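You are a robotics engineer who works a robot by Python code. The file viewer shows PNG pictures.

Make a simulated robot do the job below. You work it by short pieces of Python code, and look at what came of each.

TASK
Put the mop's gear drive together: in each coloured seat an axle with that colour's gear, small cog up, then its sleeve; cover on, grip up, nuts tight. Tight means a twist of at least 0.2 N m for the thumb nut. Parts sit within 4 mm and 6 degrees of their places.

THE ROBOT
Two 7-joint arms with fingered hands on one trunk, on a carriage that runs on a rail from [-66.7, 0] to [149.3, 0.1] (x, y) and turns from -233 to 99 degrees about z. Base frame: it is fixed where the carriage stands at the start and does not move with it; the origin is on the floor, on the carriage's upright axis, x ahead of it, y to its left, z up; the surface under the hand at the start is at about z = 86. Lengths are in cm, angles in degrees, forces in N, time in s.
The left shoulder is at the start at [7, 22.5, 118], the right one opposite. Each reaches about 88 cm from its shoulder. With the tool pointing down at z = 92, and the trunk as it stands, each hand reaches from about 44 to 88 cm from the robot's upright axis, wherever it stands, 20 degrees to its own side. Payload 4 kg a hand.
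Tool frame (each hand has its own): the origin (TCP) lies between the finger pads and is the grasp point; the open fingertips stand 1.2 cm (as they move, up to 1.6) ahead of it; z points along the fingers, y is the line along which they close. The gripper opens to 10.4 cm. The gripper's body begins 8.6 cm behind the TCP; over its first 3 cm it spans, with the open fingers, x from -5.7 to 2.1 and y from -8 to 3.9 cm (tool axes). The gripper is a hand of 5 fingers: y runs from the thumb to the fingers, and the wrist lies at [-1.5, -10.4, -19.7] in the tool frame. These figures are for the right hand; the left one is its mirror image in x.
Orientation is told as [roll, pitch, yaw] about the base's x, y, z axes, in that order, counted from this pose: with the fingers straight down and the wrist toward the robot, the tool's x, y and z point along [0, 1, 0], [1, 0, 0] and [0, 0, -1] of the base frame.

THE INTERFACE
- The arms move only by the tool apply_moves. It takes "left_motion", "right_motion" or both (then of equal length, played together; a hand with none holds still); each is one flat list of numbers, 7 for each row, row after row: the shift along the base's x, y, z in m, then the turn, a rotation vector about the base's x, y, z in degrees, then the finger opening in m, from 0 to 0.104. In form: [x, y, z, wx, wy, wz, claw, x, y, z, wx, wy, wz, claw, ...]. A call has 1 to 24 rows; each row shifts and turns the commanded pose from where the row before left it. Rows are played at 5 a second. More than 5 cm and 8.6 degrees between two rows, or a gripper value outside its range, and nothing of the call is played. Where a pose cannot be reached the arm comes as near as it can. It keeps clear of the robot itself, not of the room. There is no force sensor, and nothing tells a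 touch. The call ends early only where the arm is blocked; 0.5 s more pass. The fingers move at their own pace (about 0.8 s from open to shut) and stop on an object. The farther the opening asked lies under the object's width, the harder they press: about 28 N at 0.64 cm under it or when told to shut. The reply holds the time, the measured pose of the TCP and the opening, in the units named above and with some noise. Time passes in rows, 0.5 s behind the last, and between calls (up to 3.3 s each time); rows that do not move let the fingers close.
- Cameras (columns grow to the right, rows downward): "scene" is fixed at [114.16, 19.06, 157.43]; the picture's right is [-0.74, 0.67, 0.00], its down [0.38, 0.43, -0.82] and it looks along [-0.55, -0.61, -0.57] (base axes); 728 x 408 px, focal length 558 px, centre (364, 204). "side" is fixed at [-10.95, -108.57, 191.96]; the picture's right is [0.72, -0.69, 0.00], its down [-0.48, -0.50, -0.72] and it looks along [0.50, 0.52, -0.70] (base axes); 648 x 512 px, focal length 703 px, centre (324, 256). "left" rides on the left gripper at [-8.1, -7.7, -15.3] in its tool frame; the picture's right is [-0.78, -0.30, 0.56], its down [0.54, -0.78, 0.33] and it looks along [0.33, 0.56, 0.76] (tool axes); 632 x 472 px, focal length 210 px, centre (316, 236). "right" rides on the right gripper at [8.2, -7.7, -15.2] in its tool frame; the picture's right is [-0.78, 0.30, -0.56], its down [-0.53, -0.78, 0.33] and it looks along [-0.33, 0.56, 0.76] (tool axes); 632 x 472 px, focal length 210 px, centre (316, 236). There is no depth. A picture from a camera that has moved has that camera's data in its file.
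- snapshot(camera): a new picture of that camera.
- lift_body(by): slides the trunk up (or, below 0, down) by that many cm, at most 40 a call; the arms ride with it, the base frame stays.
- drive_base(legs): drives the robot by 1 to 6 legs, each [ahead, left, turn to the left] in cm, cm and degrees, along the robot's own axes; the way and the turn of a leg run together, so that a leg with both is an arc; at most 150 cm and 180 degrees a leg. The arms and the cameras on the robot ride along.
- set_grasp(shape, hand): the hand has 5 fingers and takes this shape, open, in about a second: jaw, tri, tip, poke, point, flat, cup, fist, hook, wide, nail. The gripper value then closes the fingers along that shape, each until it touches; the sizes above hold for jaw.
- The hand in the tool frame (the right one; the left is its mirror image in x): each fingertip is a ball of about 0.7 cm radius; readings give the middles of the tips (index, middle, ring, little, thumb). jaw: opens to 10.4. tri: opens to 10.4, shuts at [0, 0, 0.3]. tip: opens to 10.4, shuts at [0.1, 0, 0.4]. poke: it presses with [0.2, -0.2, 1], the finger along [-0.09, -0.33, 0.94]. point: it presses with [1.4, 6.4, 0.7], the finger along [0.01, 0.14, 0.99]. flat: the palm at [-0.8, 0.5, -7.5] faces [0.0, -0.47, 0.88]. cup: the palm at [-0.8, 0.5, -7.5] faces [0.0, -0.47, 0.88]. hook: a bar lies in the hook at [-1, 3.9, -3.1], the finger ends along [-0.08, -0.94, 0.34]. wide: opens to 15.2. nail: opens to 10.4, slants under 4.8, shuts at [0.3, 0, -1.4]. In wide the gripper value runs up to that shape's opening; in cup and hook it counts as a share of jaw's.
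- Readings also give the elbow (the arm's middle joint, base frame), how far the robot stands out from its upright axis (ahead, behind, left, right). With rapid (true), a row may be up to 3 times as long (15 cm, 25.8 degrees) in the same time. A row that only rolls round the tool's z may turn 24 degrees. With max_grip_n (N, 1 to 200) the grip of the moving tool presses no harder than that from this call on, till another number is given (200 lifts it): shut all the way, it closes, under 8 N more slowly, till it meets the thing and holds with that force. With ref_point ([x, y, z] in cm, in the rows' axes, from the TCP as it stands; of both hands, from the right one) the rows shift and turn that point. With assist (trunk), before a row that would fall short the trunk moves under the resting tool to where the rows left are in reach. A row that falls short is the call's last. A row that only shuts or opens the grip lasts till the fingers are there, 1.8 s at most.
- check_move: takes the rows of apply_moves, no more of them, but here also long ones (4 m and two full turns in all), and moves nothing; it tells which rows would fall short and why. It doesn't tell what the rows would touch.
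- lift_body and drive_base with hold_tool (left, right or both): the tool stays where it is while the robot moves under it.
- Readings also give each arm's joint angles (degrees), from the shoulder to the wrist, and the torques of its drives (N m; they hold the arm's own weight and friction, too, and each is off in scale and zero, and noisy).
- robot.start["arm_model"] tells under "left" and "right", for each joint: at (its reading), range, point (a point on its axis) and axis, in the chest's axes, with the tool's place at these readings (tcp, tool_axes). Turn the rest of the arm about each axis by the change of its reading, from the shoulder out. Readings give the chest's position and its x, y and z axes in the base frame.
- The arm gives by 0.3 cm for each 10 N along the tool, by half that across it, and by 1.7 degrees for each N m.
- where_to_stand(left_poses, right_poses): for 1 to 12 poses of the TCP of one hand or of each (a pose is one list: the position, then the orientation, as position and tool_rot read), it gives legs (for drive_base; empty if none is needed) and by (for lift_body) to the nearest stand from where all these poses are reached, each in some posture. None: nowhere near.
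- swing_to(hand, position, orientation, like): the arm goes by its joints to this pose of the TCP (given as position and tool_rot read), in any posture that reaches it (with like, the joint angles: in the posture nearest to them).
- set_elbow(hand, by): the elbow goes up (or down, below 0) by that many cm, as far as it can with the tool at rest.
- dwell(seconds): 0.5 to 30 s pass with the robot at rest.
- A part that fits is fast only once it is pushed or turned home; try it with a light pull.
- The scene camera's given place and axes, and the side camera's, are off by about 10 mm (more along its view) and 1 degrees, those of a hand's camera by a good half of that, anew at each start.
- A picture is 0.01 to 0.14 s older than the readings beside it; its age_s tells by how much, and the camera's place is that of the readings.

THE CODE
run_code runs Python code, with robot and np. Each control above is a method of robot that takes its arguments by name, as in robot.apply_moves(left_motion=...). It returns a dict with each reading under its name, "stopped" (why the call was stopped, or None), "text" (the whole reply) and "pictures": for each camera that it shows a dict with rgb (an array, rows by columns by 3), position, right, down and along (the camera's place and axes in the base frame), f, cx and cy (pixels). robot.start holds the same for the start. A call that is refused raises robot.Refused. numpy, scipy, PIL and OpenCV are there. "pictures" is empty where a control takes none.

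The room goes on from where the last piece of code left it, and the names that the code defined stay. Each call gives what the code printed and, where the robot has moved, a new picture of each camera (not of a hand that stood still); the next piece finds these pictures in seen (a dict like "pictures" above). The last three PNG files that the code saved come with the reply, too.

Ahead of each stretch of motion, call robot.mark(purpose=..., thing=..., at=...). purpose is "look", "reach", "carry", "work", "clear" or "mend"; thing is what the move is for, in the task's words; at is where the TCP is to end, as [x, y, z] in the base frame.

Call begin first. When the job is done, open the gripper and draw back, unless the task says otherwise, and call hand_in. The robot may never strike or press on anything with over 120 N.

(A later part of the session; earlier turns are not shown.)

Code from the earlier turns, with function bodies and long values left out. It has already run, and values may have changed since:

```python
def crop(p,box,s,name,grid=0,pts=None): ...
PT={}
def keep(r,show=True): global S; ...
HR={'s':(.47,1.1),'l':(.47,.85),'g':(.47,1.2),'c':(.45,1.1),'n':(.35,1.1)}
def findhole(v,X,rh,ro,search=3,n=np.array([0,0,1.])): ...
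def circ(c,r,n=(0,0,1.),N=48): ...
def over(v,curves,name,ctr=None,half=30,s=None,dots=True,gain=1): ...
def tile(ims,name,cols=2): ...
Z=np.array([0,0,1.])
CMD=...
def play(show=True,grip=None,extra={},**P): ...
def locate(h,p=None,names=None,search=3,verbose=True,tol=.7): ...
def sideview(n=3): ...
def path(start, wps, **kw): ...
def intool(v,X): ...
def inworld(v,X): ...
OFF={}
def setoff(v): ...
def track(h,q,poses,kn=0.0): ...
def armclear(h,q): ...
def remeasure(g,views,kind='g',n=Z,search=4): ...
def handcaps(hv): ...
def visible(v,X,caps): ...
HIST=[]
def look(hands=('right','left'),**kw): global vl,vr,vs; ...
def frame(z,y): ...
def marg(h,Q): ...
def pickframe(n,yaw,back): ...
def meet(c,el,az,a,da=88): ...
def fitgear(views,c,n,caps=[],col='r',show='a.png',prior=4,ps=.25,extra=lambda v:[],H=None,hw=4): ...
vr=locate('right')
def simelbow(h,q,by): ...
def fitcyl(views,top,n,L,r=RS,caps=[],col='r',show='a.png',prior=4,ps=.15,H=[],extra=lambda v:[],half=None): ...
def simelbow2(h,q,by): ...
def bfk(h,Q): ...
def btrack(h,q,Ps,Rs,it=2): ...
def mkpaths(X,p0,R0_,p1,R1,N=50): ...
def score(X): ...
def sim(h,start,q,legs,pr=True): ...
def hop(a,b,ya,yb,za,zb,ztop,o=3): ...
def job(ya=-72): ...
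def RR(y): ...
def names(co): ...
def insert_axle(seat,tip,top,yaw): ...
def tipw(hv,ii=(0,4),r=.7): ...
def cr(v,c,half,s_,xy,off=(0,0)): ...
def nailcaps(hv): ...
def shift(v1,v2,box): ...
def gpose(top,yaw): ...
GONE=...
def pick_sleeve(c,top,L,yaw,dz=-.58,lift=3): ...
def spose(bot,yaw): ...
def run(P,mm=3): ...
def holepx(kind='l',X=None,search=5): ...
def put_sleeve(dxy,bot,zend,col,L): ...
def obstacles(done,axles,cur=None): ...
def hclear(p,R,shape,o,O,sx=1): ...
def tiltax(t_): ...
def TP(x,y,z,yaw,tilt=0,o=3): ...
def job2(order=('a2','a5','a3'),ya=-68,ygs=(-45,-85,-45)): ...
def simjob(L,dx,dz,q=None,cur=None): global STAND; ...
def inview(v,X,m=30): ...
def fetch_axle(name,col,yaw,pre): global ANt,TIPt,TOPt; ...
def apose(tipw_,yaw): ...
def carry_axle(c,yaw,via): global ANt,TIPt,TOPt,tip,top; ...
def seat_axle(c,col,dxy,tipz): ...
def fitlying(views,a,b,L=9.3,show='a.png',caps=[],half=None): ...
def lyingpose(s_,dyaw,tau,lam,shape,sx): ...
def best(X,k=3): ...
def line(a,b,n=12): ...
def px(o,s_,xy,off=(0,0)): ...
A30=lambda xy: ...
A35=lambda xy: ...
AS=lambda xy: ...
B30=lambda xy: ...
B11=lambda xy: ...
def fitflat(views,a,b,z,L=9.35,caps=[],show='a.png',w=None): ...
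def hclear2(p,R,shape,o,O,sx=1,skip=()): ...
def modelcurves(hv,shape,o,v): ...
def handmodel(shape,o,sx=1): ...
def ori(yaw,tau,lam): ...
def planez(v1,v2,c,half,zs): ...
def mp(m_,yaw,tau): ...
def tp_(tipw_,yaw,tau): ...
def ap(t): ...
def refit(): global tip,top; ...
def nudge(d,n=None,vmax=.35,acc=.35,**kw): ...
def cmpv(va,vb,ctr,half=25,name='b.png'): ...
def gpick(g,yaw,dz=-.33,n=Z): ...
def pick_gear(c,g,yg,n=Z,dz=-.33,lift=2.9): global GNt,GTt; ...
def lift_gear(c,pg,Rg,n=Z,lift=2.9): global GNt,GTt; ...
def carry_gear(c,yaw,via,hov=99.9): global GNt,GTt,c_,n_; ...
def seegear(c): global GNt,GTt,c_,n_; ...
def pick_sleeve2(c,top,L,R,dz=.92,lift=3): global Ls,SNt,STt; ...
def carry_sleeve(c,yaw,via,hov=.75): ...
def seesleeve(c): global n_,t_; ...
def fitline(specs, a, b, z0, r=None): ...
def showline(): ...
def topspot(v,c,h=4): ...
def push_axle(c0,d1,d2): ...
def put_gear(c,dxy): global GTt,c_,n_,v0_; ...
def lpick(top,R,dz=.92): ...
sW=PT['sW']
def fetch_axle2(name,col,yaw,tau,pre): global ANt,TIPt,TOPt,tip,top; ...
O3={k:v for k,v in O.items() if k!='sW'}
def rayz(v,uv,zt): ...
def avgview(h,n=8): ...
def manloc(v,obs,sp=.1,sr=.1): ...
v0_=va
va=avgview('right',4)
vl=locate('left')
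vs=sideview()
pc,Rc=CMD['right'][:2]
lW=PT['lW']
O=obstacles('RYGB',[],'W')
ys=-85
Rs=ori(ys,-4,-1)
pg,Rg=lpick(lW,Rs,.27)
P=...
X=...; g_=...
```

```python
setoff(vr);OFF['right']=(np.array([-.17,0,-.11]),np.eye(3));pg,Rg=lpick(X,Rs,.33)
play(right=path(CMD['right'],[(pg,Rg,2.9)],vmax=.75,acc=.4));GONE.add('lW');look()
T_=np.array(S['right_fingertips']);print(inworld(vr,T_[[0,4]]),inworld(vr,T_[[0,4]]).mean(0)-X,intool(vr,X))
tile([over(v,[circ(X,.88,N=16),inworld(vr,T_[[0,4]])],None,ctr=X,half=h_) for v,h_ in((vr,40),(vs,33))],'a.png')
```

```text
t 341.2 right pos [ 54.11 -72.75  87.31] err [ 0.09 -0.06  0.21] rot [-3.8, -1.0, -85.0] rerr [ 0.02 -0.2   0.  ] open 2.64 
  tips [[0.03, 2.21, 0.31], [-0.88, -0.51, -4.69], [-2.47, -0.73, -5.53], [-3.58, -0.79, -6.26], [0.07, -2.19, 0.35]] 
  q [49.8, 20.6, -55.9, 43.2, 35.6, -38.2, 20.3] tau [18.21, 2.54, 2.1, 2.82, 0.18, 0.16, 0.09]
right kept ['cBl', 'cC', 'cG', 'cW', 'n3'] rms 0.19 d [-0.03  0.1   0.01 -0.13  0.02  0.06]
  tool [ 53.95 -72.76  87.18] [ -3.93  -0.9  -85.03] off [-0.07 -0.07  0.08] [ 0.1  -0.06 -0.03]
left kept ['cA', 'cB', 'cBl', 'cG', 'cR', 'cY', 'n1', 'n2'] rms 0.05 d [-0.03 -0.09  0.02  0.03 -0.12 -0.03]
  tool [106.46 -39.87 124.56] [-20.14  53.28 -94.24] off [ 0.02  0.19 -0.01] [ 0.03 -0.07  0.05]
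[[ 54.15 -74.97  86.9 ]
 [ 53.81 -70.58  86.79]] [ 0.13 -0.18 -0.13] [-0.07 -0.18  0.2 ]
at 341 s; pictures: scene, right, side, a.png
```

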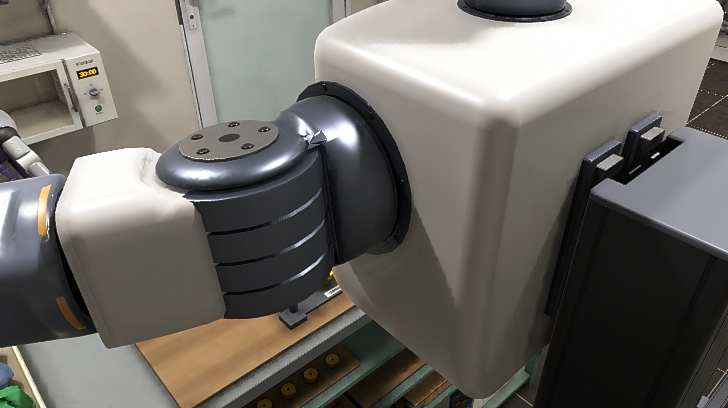

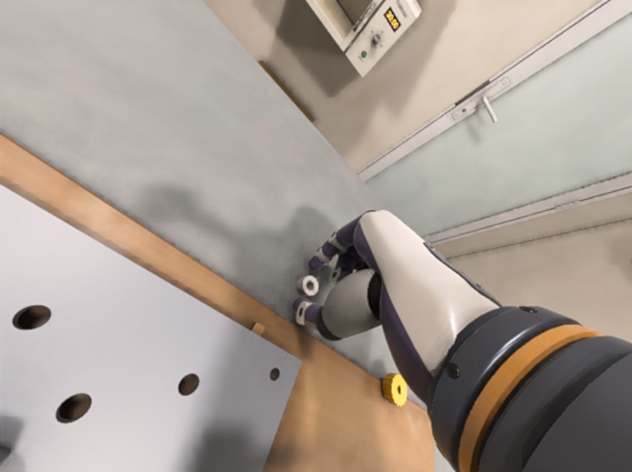

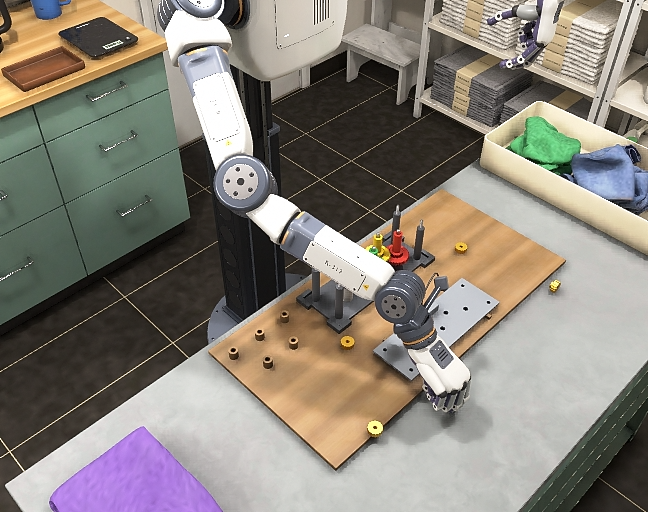

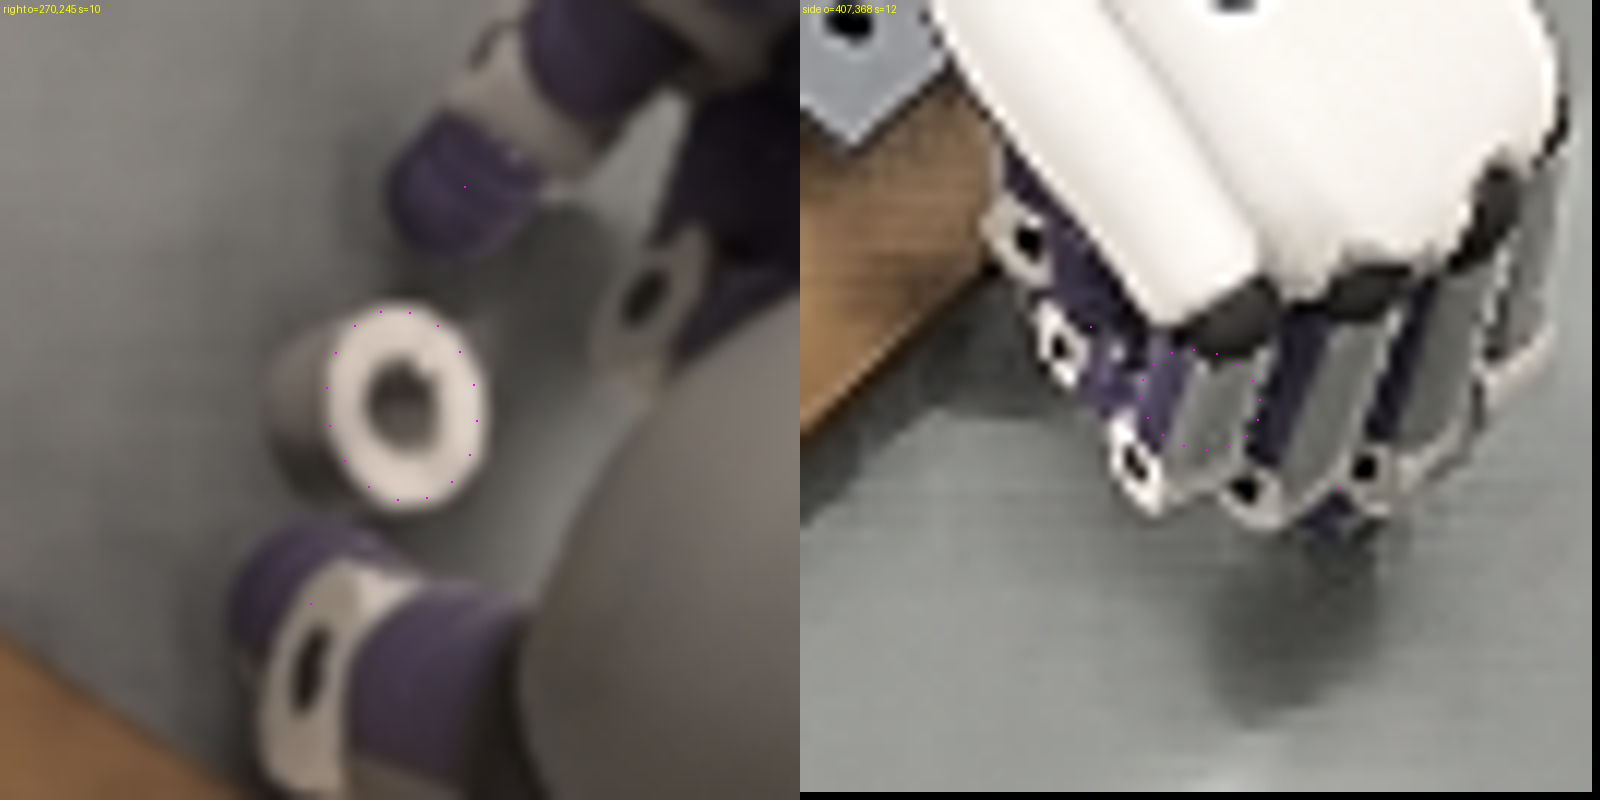

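```python
pg=pg+[-.09,.05,0];play(right=[(pg,Rg,2.9),(pg,Rg,0)],grip=5)
robot.mark(purpose='carry',thing='white sleeve',at=[sW[0],sW[1],96.3])
play(right=path(CMD['right'],[(pg+Z*3,Rg,None)],vmax=.8,acc=.6));look()
Ls=1.03;u=findhole(vr,inworld(vr,[0,-.1,.15]),*HR['l'],search=4);print(u);STt=rayz(vr,u[0],.12);print(STt)
g0=inworld(vr,STt);tile([over(v,[circ(g0,.88,N=16),circ(g0-Z*Ls,.88,N=16)],None,ctr=g0,half=h_) for v,h_ in((vr,30),(vs,33))],'a.png')
```

```text
t 342.4 right pos [ 53.99 -72.73  87.28] err [ 0.06 -0.09  0.18] rot [-3.8, -1.0, -85.1] rerr [ 0.02 -0.2  -0.1 ] open 1.51 
  tips [[0.12, 1.2, 0.36], [-0.89, -0.3, -5.0], [-2.48, -0.69, -5.84], [-3.58, -0.81, -6.47], [0.07, -1.68, 0.22]] 
  q [49.7, 20.8, -55.9, 43.5, 35.7, -38.3, 20.4] tau [18.55, 3.76, 2.62, 2.71, 0.05, 0.45, 0.1]
t 343.8 right pos [ 53.79 -72.68  89.95] err [-0.14 -0.04 -0.15] rot [-3.8, -1.1, -85.1] rerr [-0.08 -0.21 -0.1 ] open 1.62 
  tips [[0.1, 1.29, 0.39], [-0.79, -0.3, -5.35], [-2.48, -0.58, -6.23], [-3.65, -0.62, -6.61], [0.01, -1.57, 0.24]] 
  q [50.7, 24.2, -57.4, 50.4, 35.9, -42.5, 23.4] tau [21.67, 3.53, 4.28, 3.52, 0.09, 0.44, 0.09]
right kept ['cBl', 'cC', 'cG', 'cW', 'n3'] rms 0.15 d [ 0.09  0.04  0.07  0.01 -0.02 -0.03]
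  tool [ 53.79 -72.65  89.91] [ -3.99  -0.99 -85.07] off [-0.15 -0.01 -0.19] [ 0.01 -0.01 -0.07]
left kept ['cA', 'cB', 'cBl', 'cG', 'cR', 'cY', 'n1', 'n2'] rms 0.09 d [-0.04 -0.08  0.01  0.03 -0.13 -0.02]
  tool [106.46 -39.92 124.58] [-20.13  53.3  -94.24] off [0.02 0.15 0.01] [ 0.05 -0.08  0.05]
(array([310.82, 285.4 ]), np.float64(120.95860922208686))
[-0.06 -0.18  0.12]
at 344 s; pictures: scene, right, side, a.png
```

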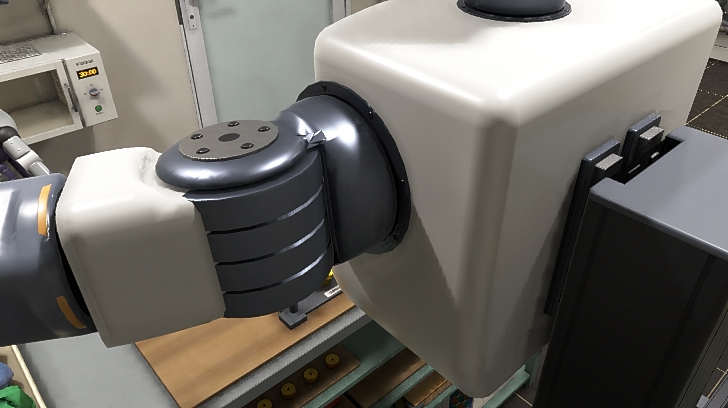

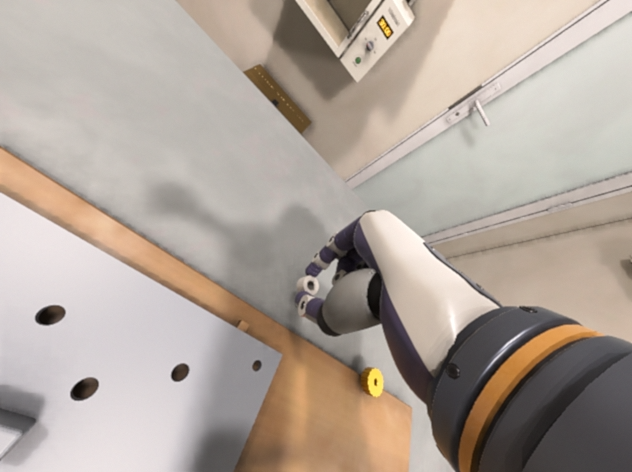

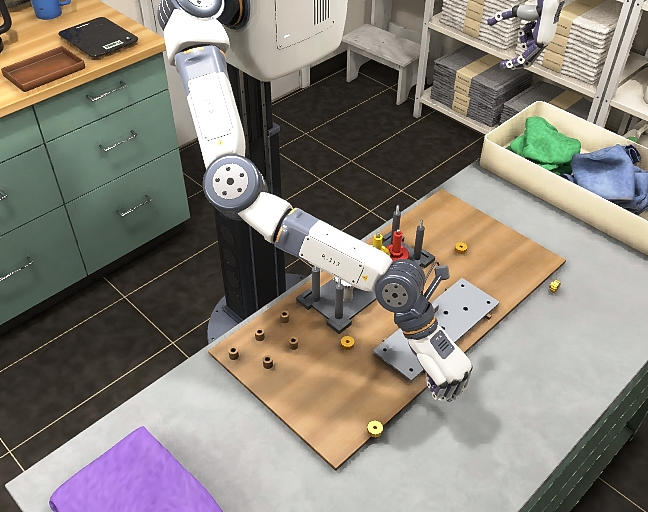

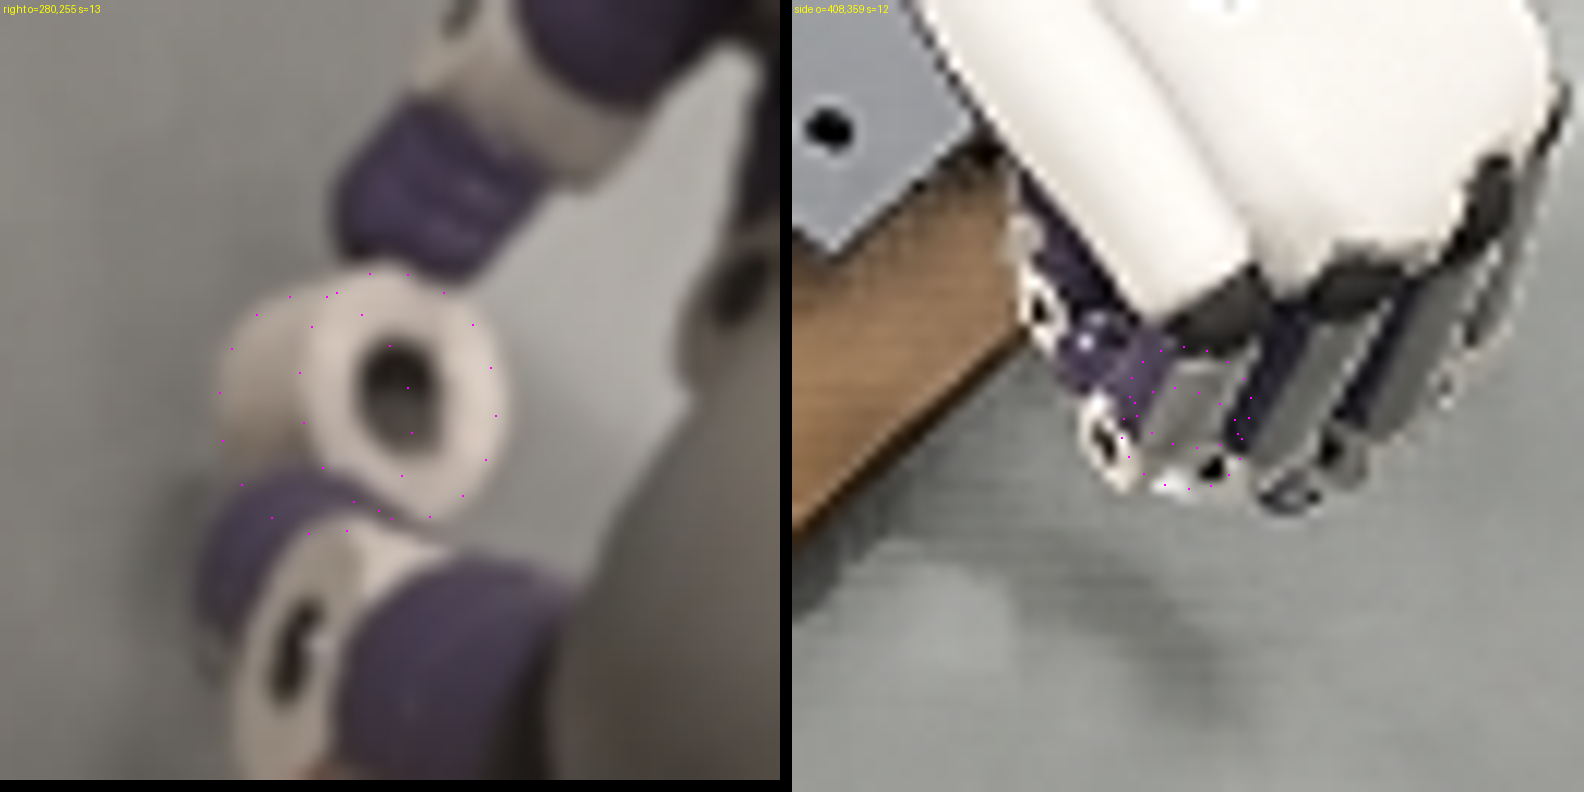

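```python
t_,n_=fitcyl([vr],g0,Z,Ls,r=.92,caps=handcaps(vr),col='w',prior=8,ps=.1,show='b.png',H=[(vr,u[0])],half=22);print(intool(vr,t_),n_@vr['tR'])
```

```text
cyl top [ 53.69 -72.47  89.8 ] bottom [ 53.68 -72.53  88.77] lean [0.79 3.25] n [12] score -11.3
[-0.07 -0.18  0.12] [-0.05 -0.04 -1.  ]
at 344 s; pictures: b.png
```

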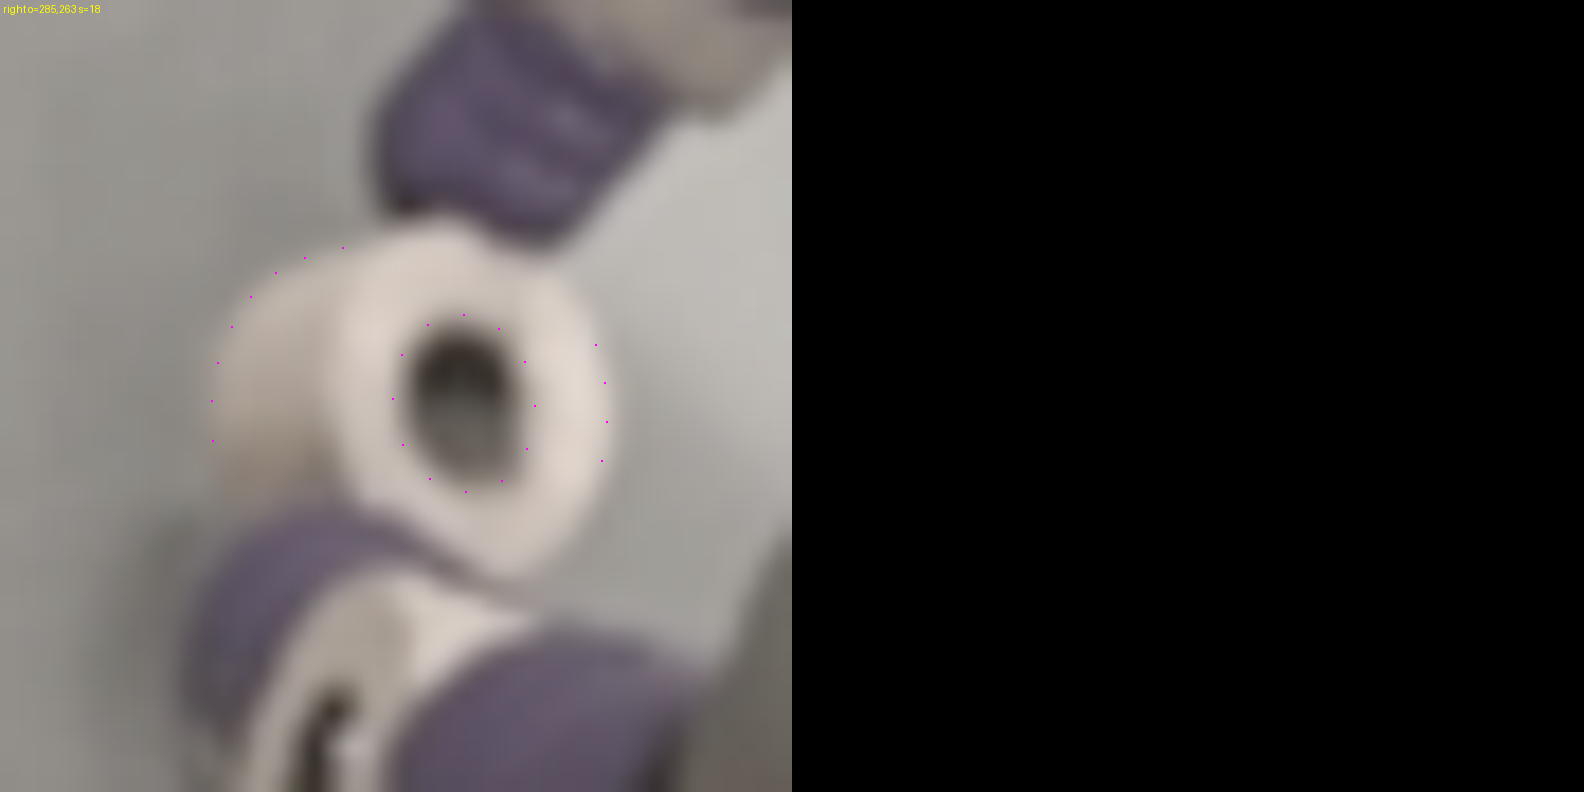

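```python
SNt=np.array([-.055,-.025,-1]);SNt/=np.linalg.norm(SNt);STt=np.array([-.05,-.17,.12])
carry_sleeve('white',-85,[(54.5,-69,94,-85),(58.3,-54,99.6,-85)],hov=.7)
```

```text
[[53.9, -72.1, 89.6], [54.1, -71.1, 91.1], [54.5, -69.3, 93.3], [55.2, -66.6, 94.9], [55.9, -63.6, 96.1], [56.7, -60.6, 97.2], [57.5, -57.6, 98.3], [58.2, -54.5, 99.3], [58.6, -51.3, 99.6], [58.9, -48.0, 99.6], [59.1, -45.2, 99.6], [59.2, -44.4, 98.8], [59.2, -44.4, 98.1]] (1.16, 'xW', [0.0, 1.4, 0.4])
13 [ 29.  53. -58. 127.  20. -78.  60.] marg 15.8 j2 53 clear 10.2 every row is in reach
t 346.9 right pos [ 59.18 -44.54  99.09] err [-0.09 -0.01 -0.16] rot [-2.9, 1.2, -85.1] rerr [-0.21 -0.27 -0.07] open 1.2 
  tips [[0.16, 1.22, 0.44], [-0.79, -0.3, -5.35], [-2.47, -0.58, -6.07], [-3.67, -0.7, -6.74], [0.01, -1.57, 0.24]] 
  q [29.1, 52.5, -57.1, 127.6, 19.7, -77.6, 59.7] tau [10.63, 7.16, 4.97, 3.31, -0.14, 0.3, 0.08]
right kept ['cA', 'cB', 'cBl', 'cC', 'cD', 'cG', 'cR', 'cW', 'cY', 'n1'] rms 0.09 d [ 0.09 -0.01 -0.05  0.04  0.11 -0.03]
  tool [ 59.23 -44.51  99.17] [ -3.19   1.23 -85.17] off [-0.04  0.02 -0.08] [-0.2   0.03 -0.13]
left kept ['cA', 'cB', 'cBl', 'cG', 'cR', 'cY', 'n1', 'n2'] rms 0.07 d [-0.05 -0.08  0.01  0.04 -0.13 -0.02]
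  tool [106.48 -39.92 124.57] [-20.13  53.3  -94.23] off [ 0.03  0.14 -0.  ] [ 0.05 -0.08  0.06]
cyl top [ 59.13 -44.37  99.01] bottom [ 59.13 -44.39  97.98] lean [-0.14  0.6 ] n [11, 16, 1] score -19.1
[-0.08 -0.14  0.17] [-0.06 -0.03 -1.  ] 2 bottom-axle [-0.    0.    0.63] (by old fit [0.03 0.04 0.68] )
at 347 s; pictures: scene, right, side, a.png
```

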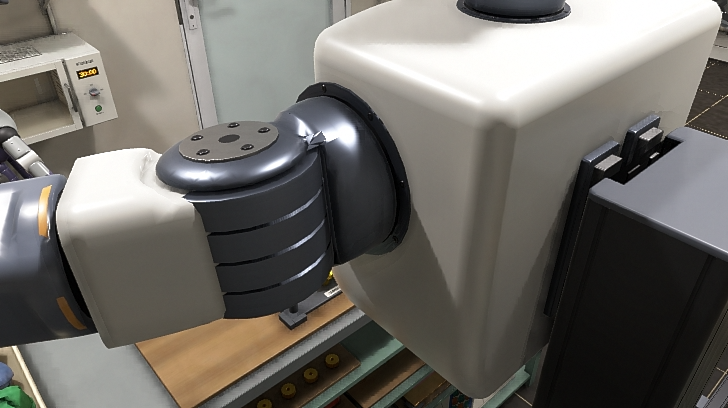

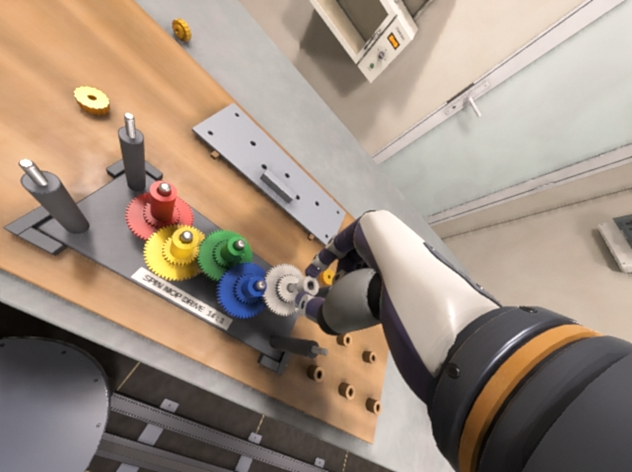

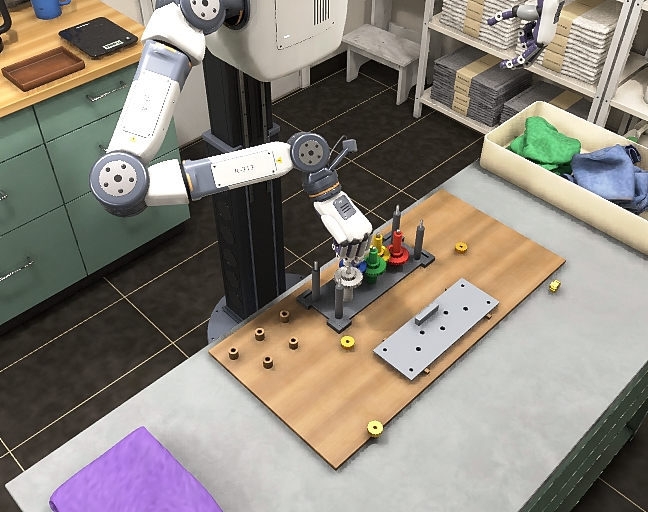

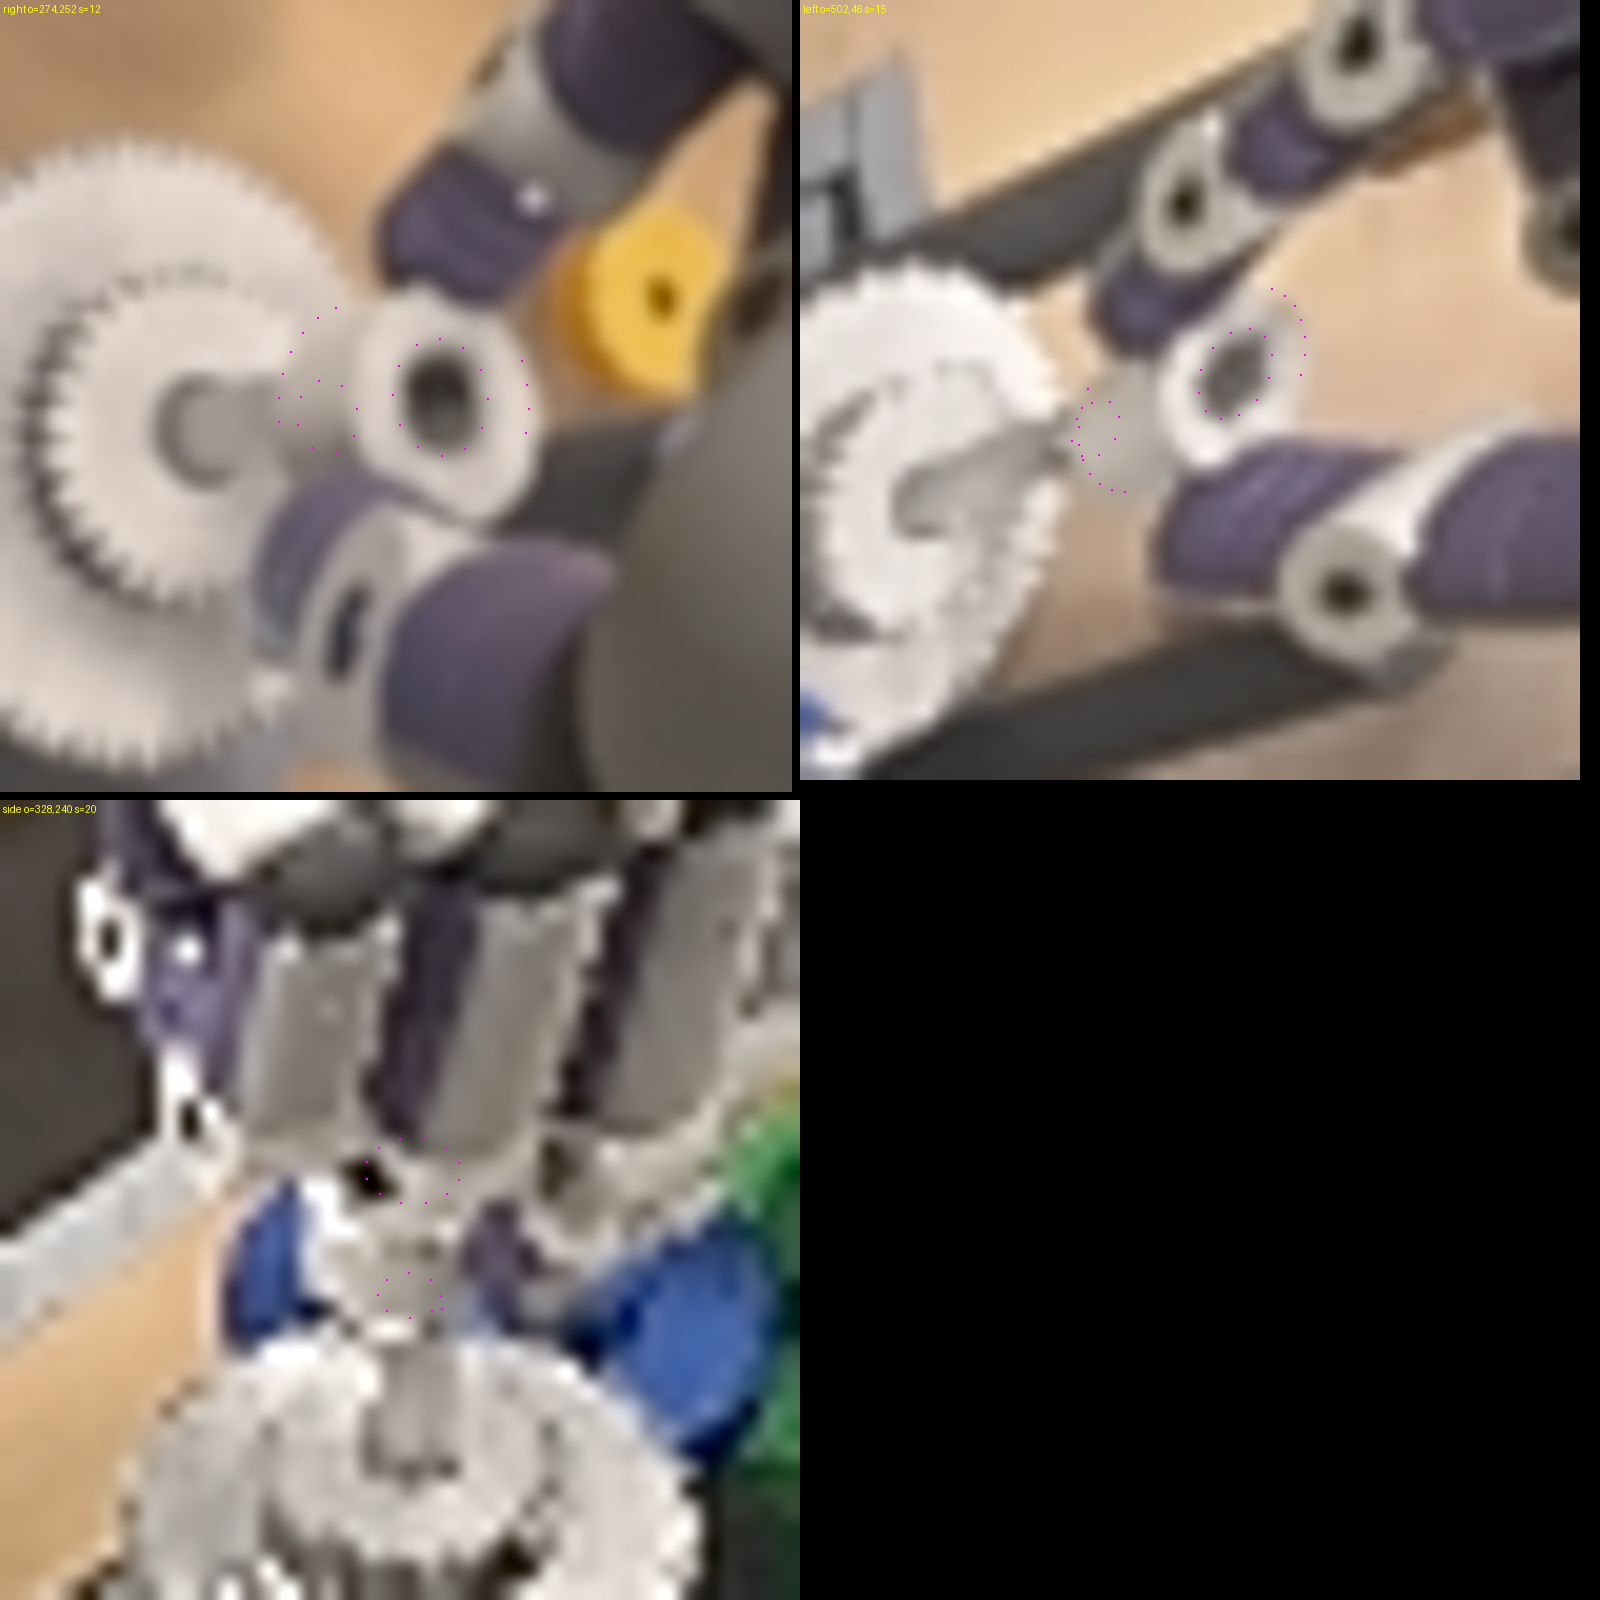

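```python
STt,SNt=intool(vr,t_),n_@vr['tR'];u0=holepx('l',STt);v0_=vr
nudge([0,.02,-1.15],vmax=.45,acc=.45,show=False);u1=holepx('l',STt);print(u0,u1)
if u1 is not None and np.linalg.norm(u1-u0)<1:
    nudge([0,0,95.27-96.83],vmax=.7,acc=.5);p3_,Rc=CMD['right'][:2]
    robot.mark(purpose='clear',thing='white sleeve',at=list(p3_));play(right=[(p3_,Rc,3.0)],show=False)
look();cmpv(v0_,vr,(305,285),half=25)
g_=np.array([sW[0],sW[1],96.25]);tile([over(v,[circ(g_,.9,N=20),circ(g_-Z*1.05,.9,N=20),circ(PT['xW'],.3,N=8)],None,ctr=g_,half=22) for v in(vr,vl,vs)],'a.png')
```

```text
[310.89 285.35] [310.97 285.31]
t 349.2 right pos [ 59.25 -44.63  96.61] err [-0.02 -0.12  0.07] rot [-2.9, 1.2, -85.1] rerr [-0.21 -0.27 -0.07] open 1.21 
  tips [[0.16, 1.22, 0.44], [-0.79, -0.3, -5.35], [-2.47, -0.58, -6.07], [-3.67, -0.7, -6.74], [0.01, -1.57, 0.24]] 
  q [26.7, 51.6, -58.2, 124.5, 16.5, -74.2, 60.1] tau [9.16, 7.43, 3.86, 3.27, -0.12, -0.03, 0.1]
right kept ['cA', 'cB', 'cBl', 'cC', 'cG', 'cR', 'cW', 'cY', 'n1'] rms 0.17 d [ 0.01 -0.01 -0.09  0.02  0.07  0.02]
  tool [ 59.2  -44.56  96.42] [ -3.13   1.27 -85.13] off [-0.07 -0.06 -0.12] [-0.15 -0.03 -0.09]
left kept ['cA', 'cB', 'cBl', 'cG', 'cR', 'cY', 'n1', 'n2'] rms 0.07 d [-0.06 -0.03  0.03 -0.01 -0.08 -0.03]
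  tool [106.46 -39.92 124.62] [-20.09  53.32 -94.19] off [0.02 0.14 0.05] [ 0.07 -0.11  0.06]
at 351 s; pictures: scene, right, side, b.png, a.png
```

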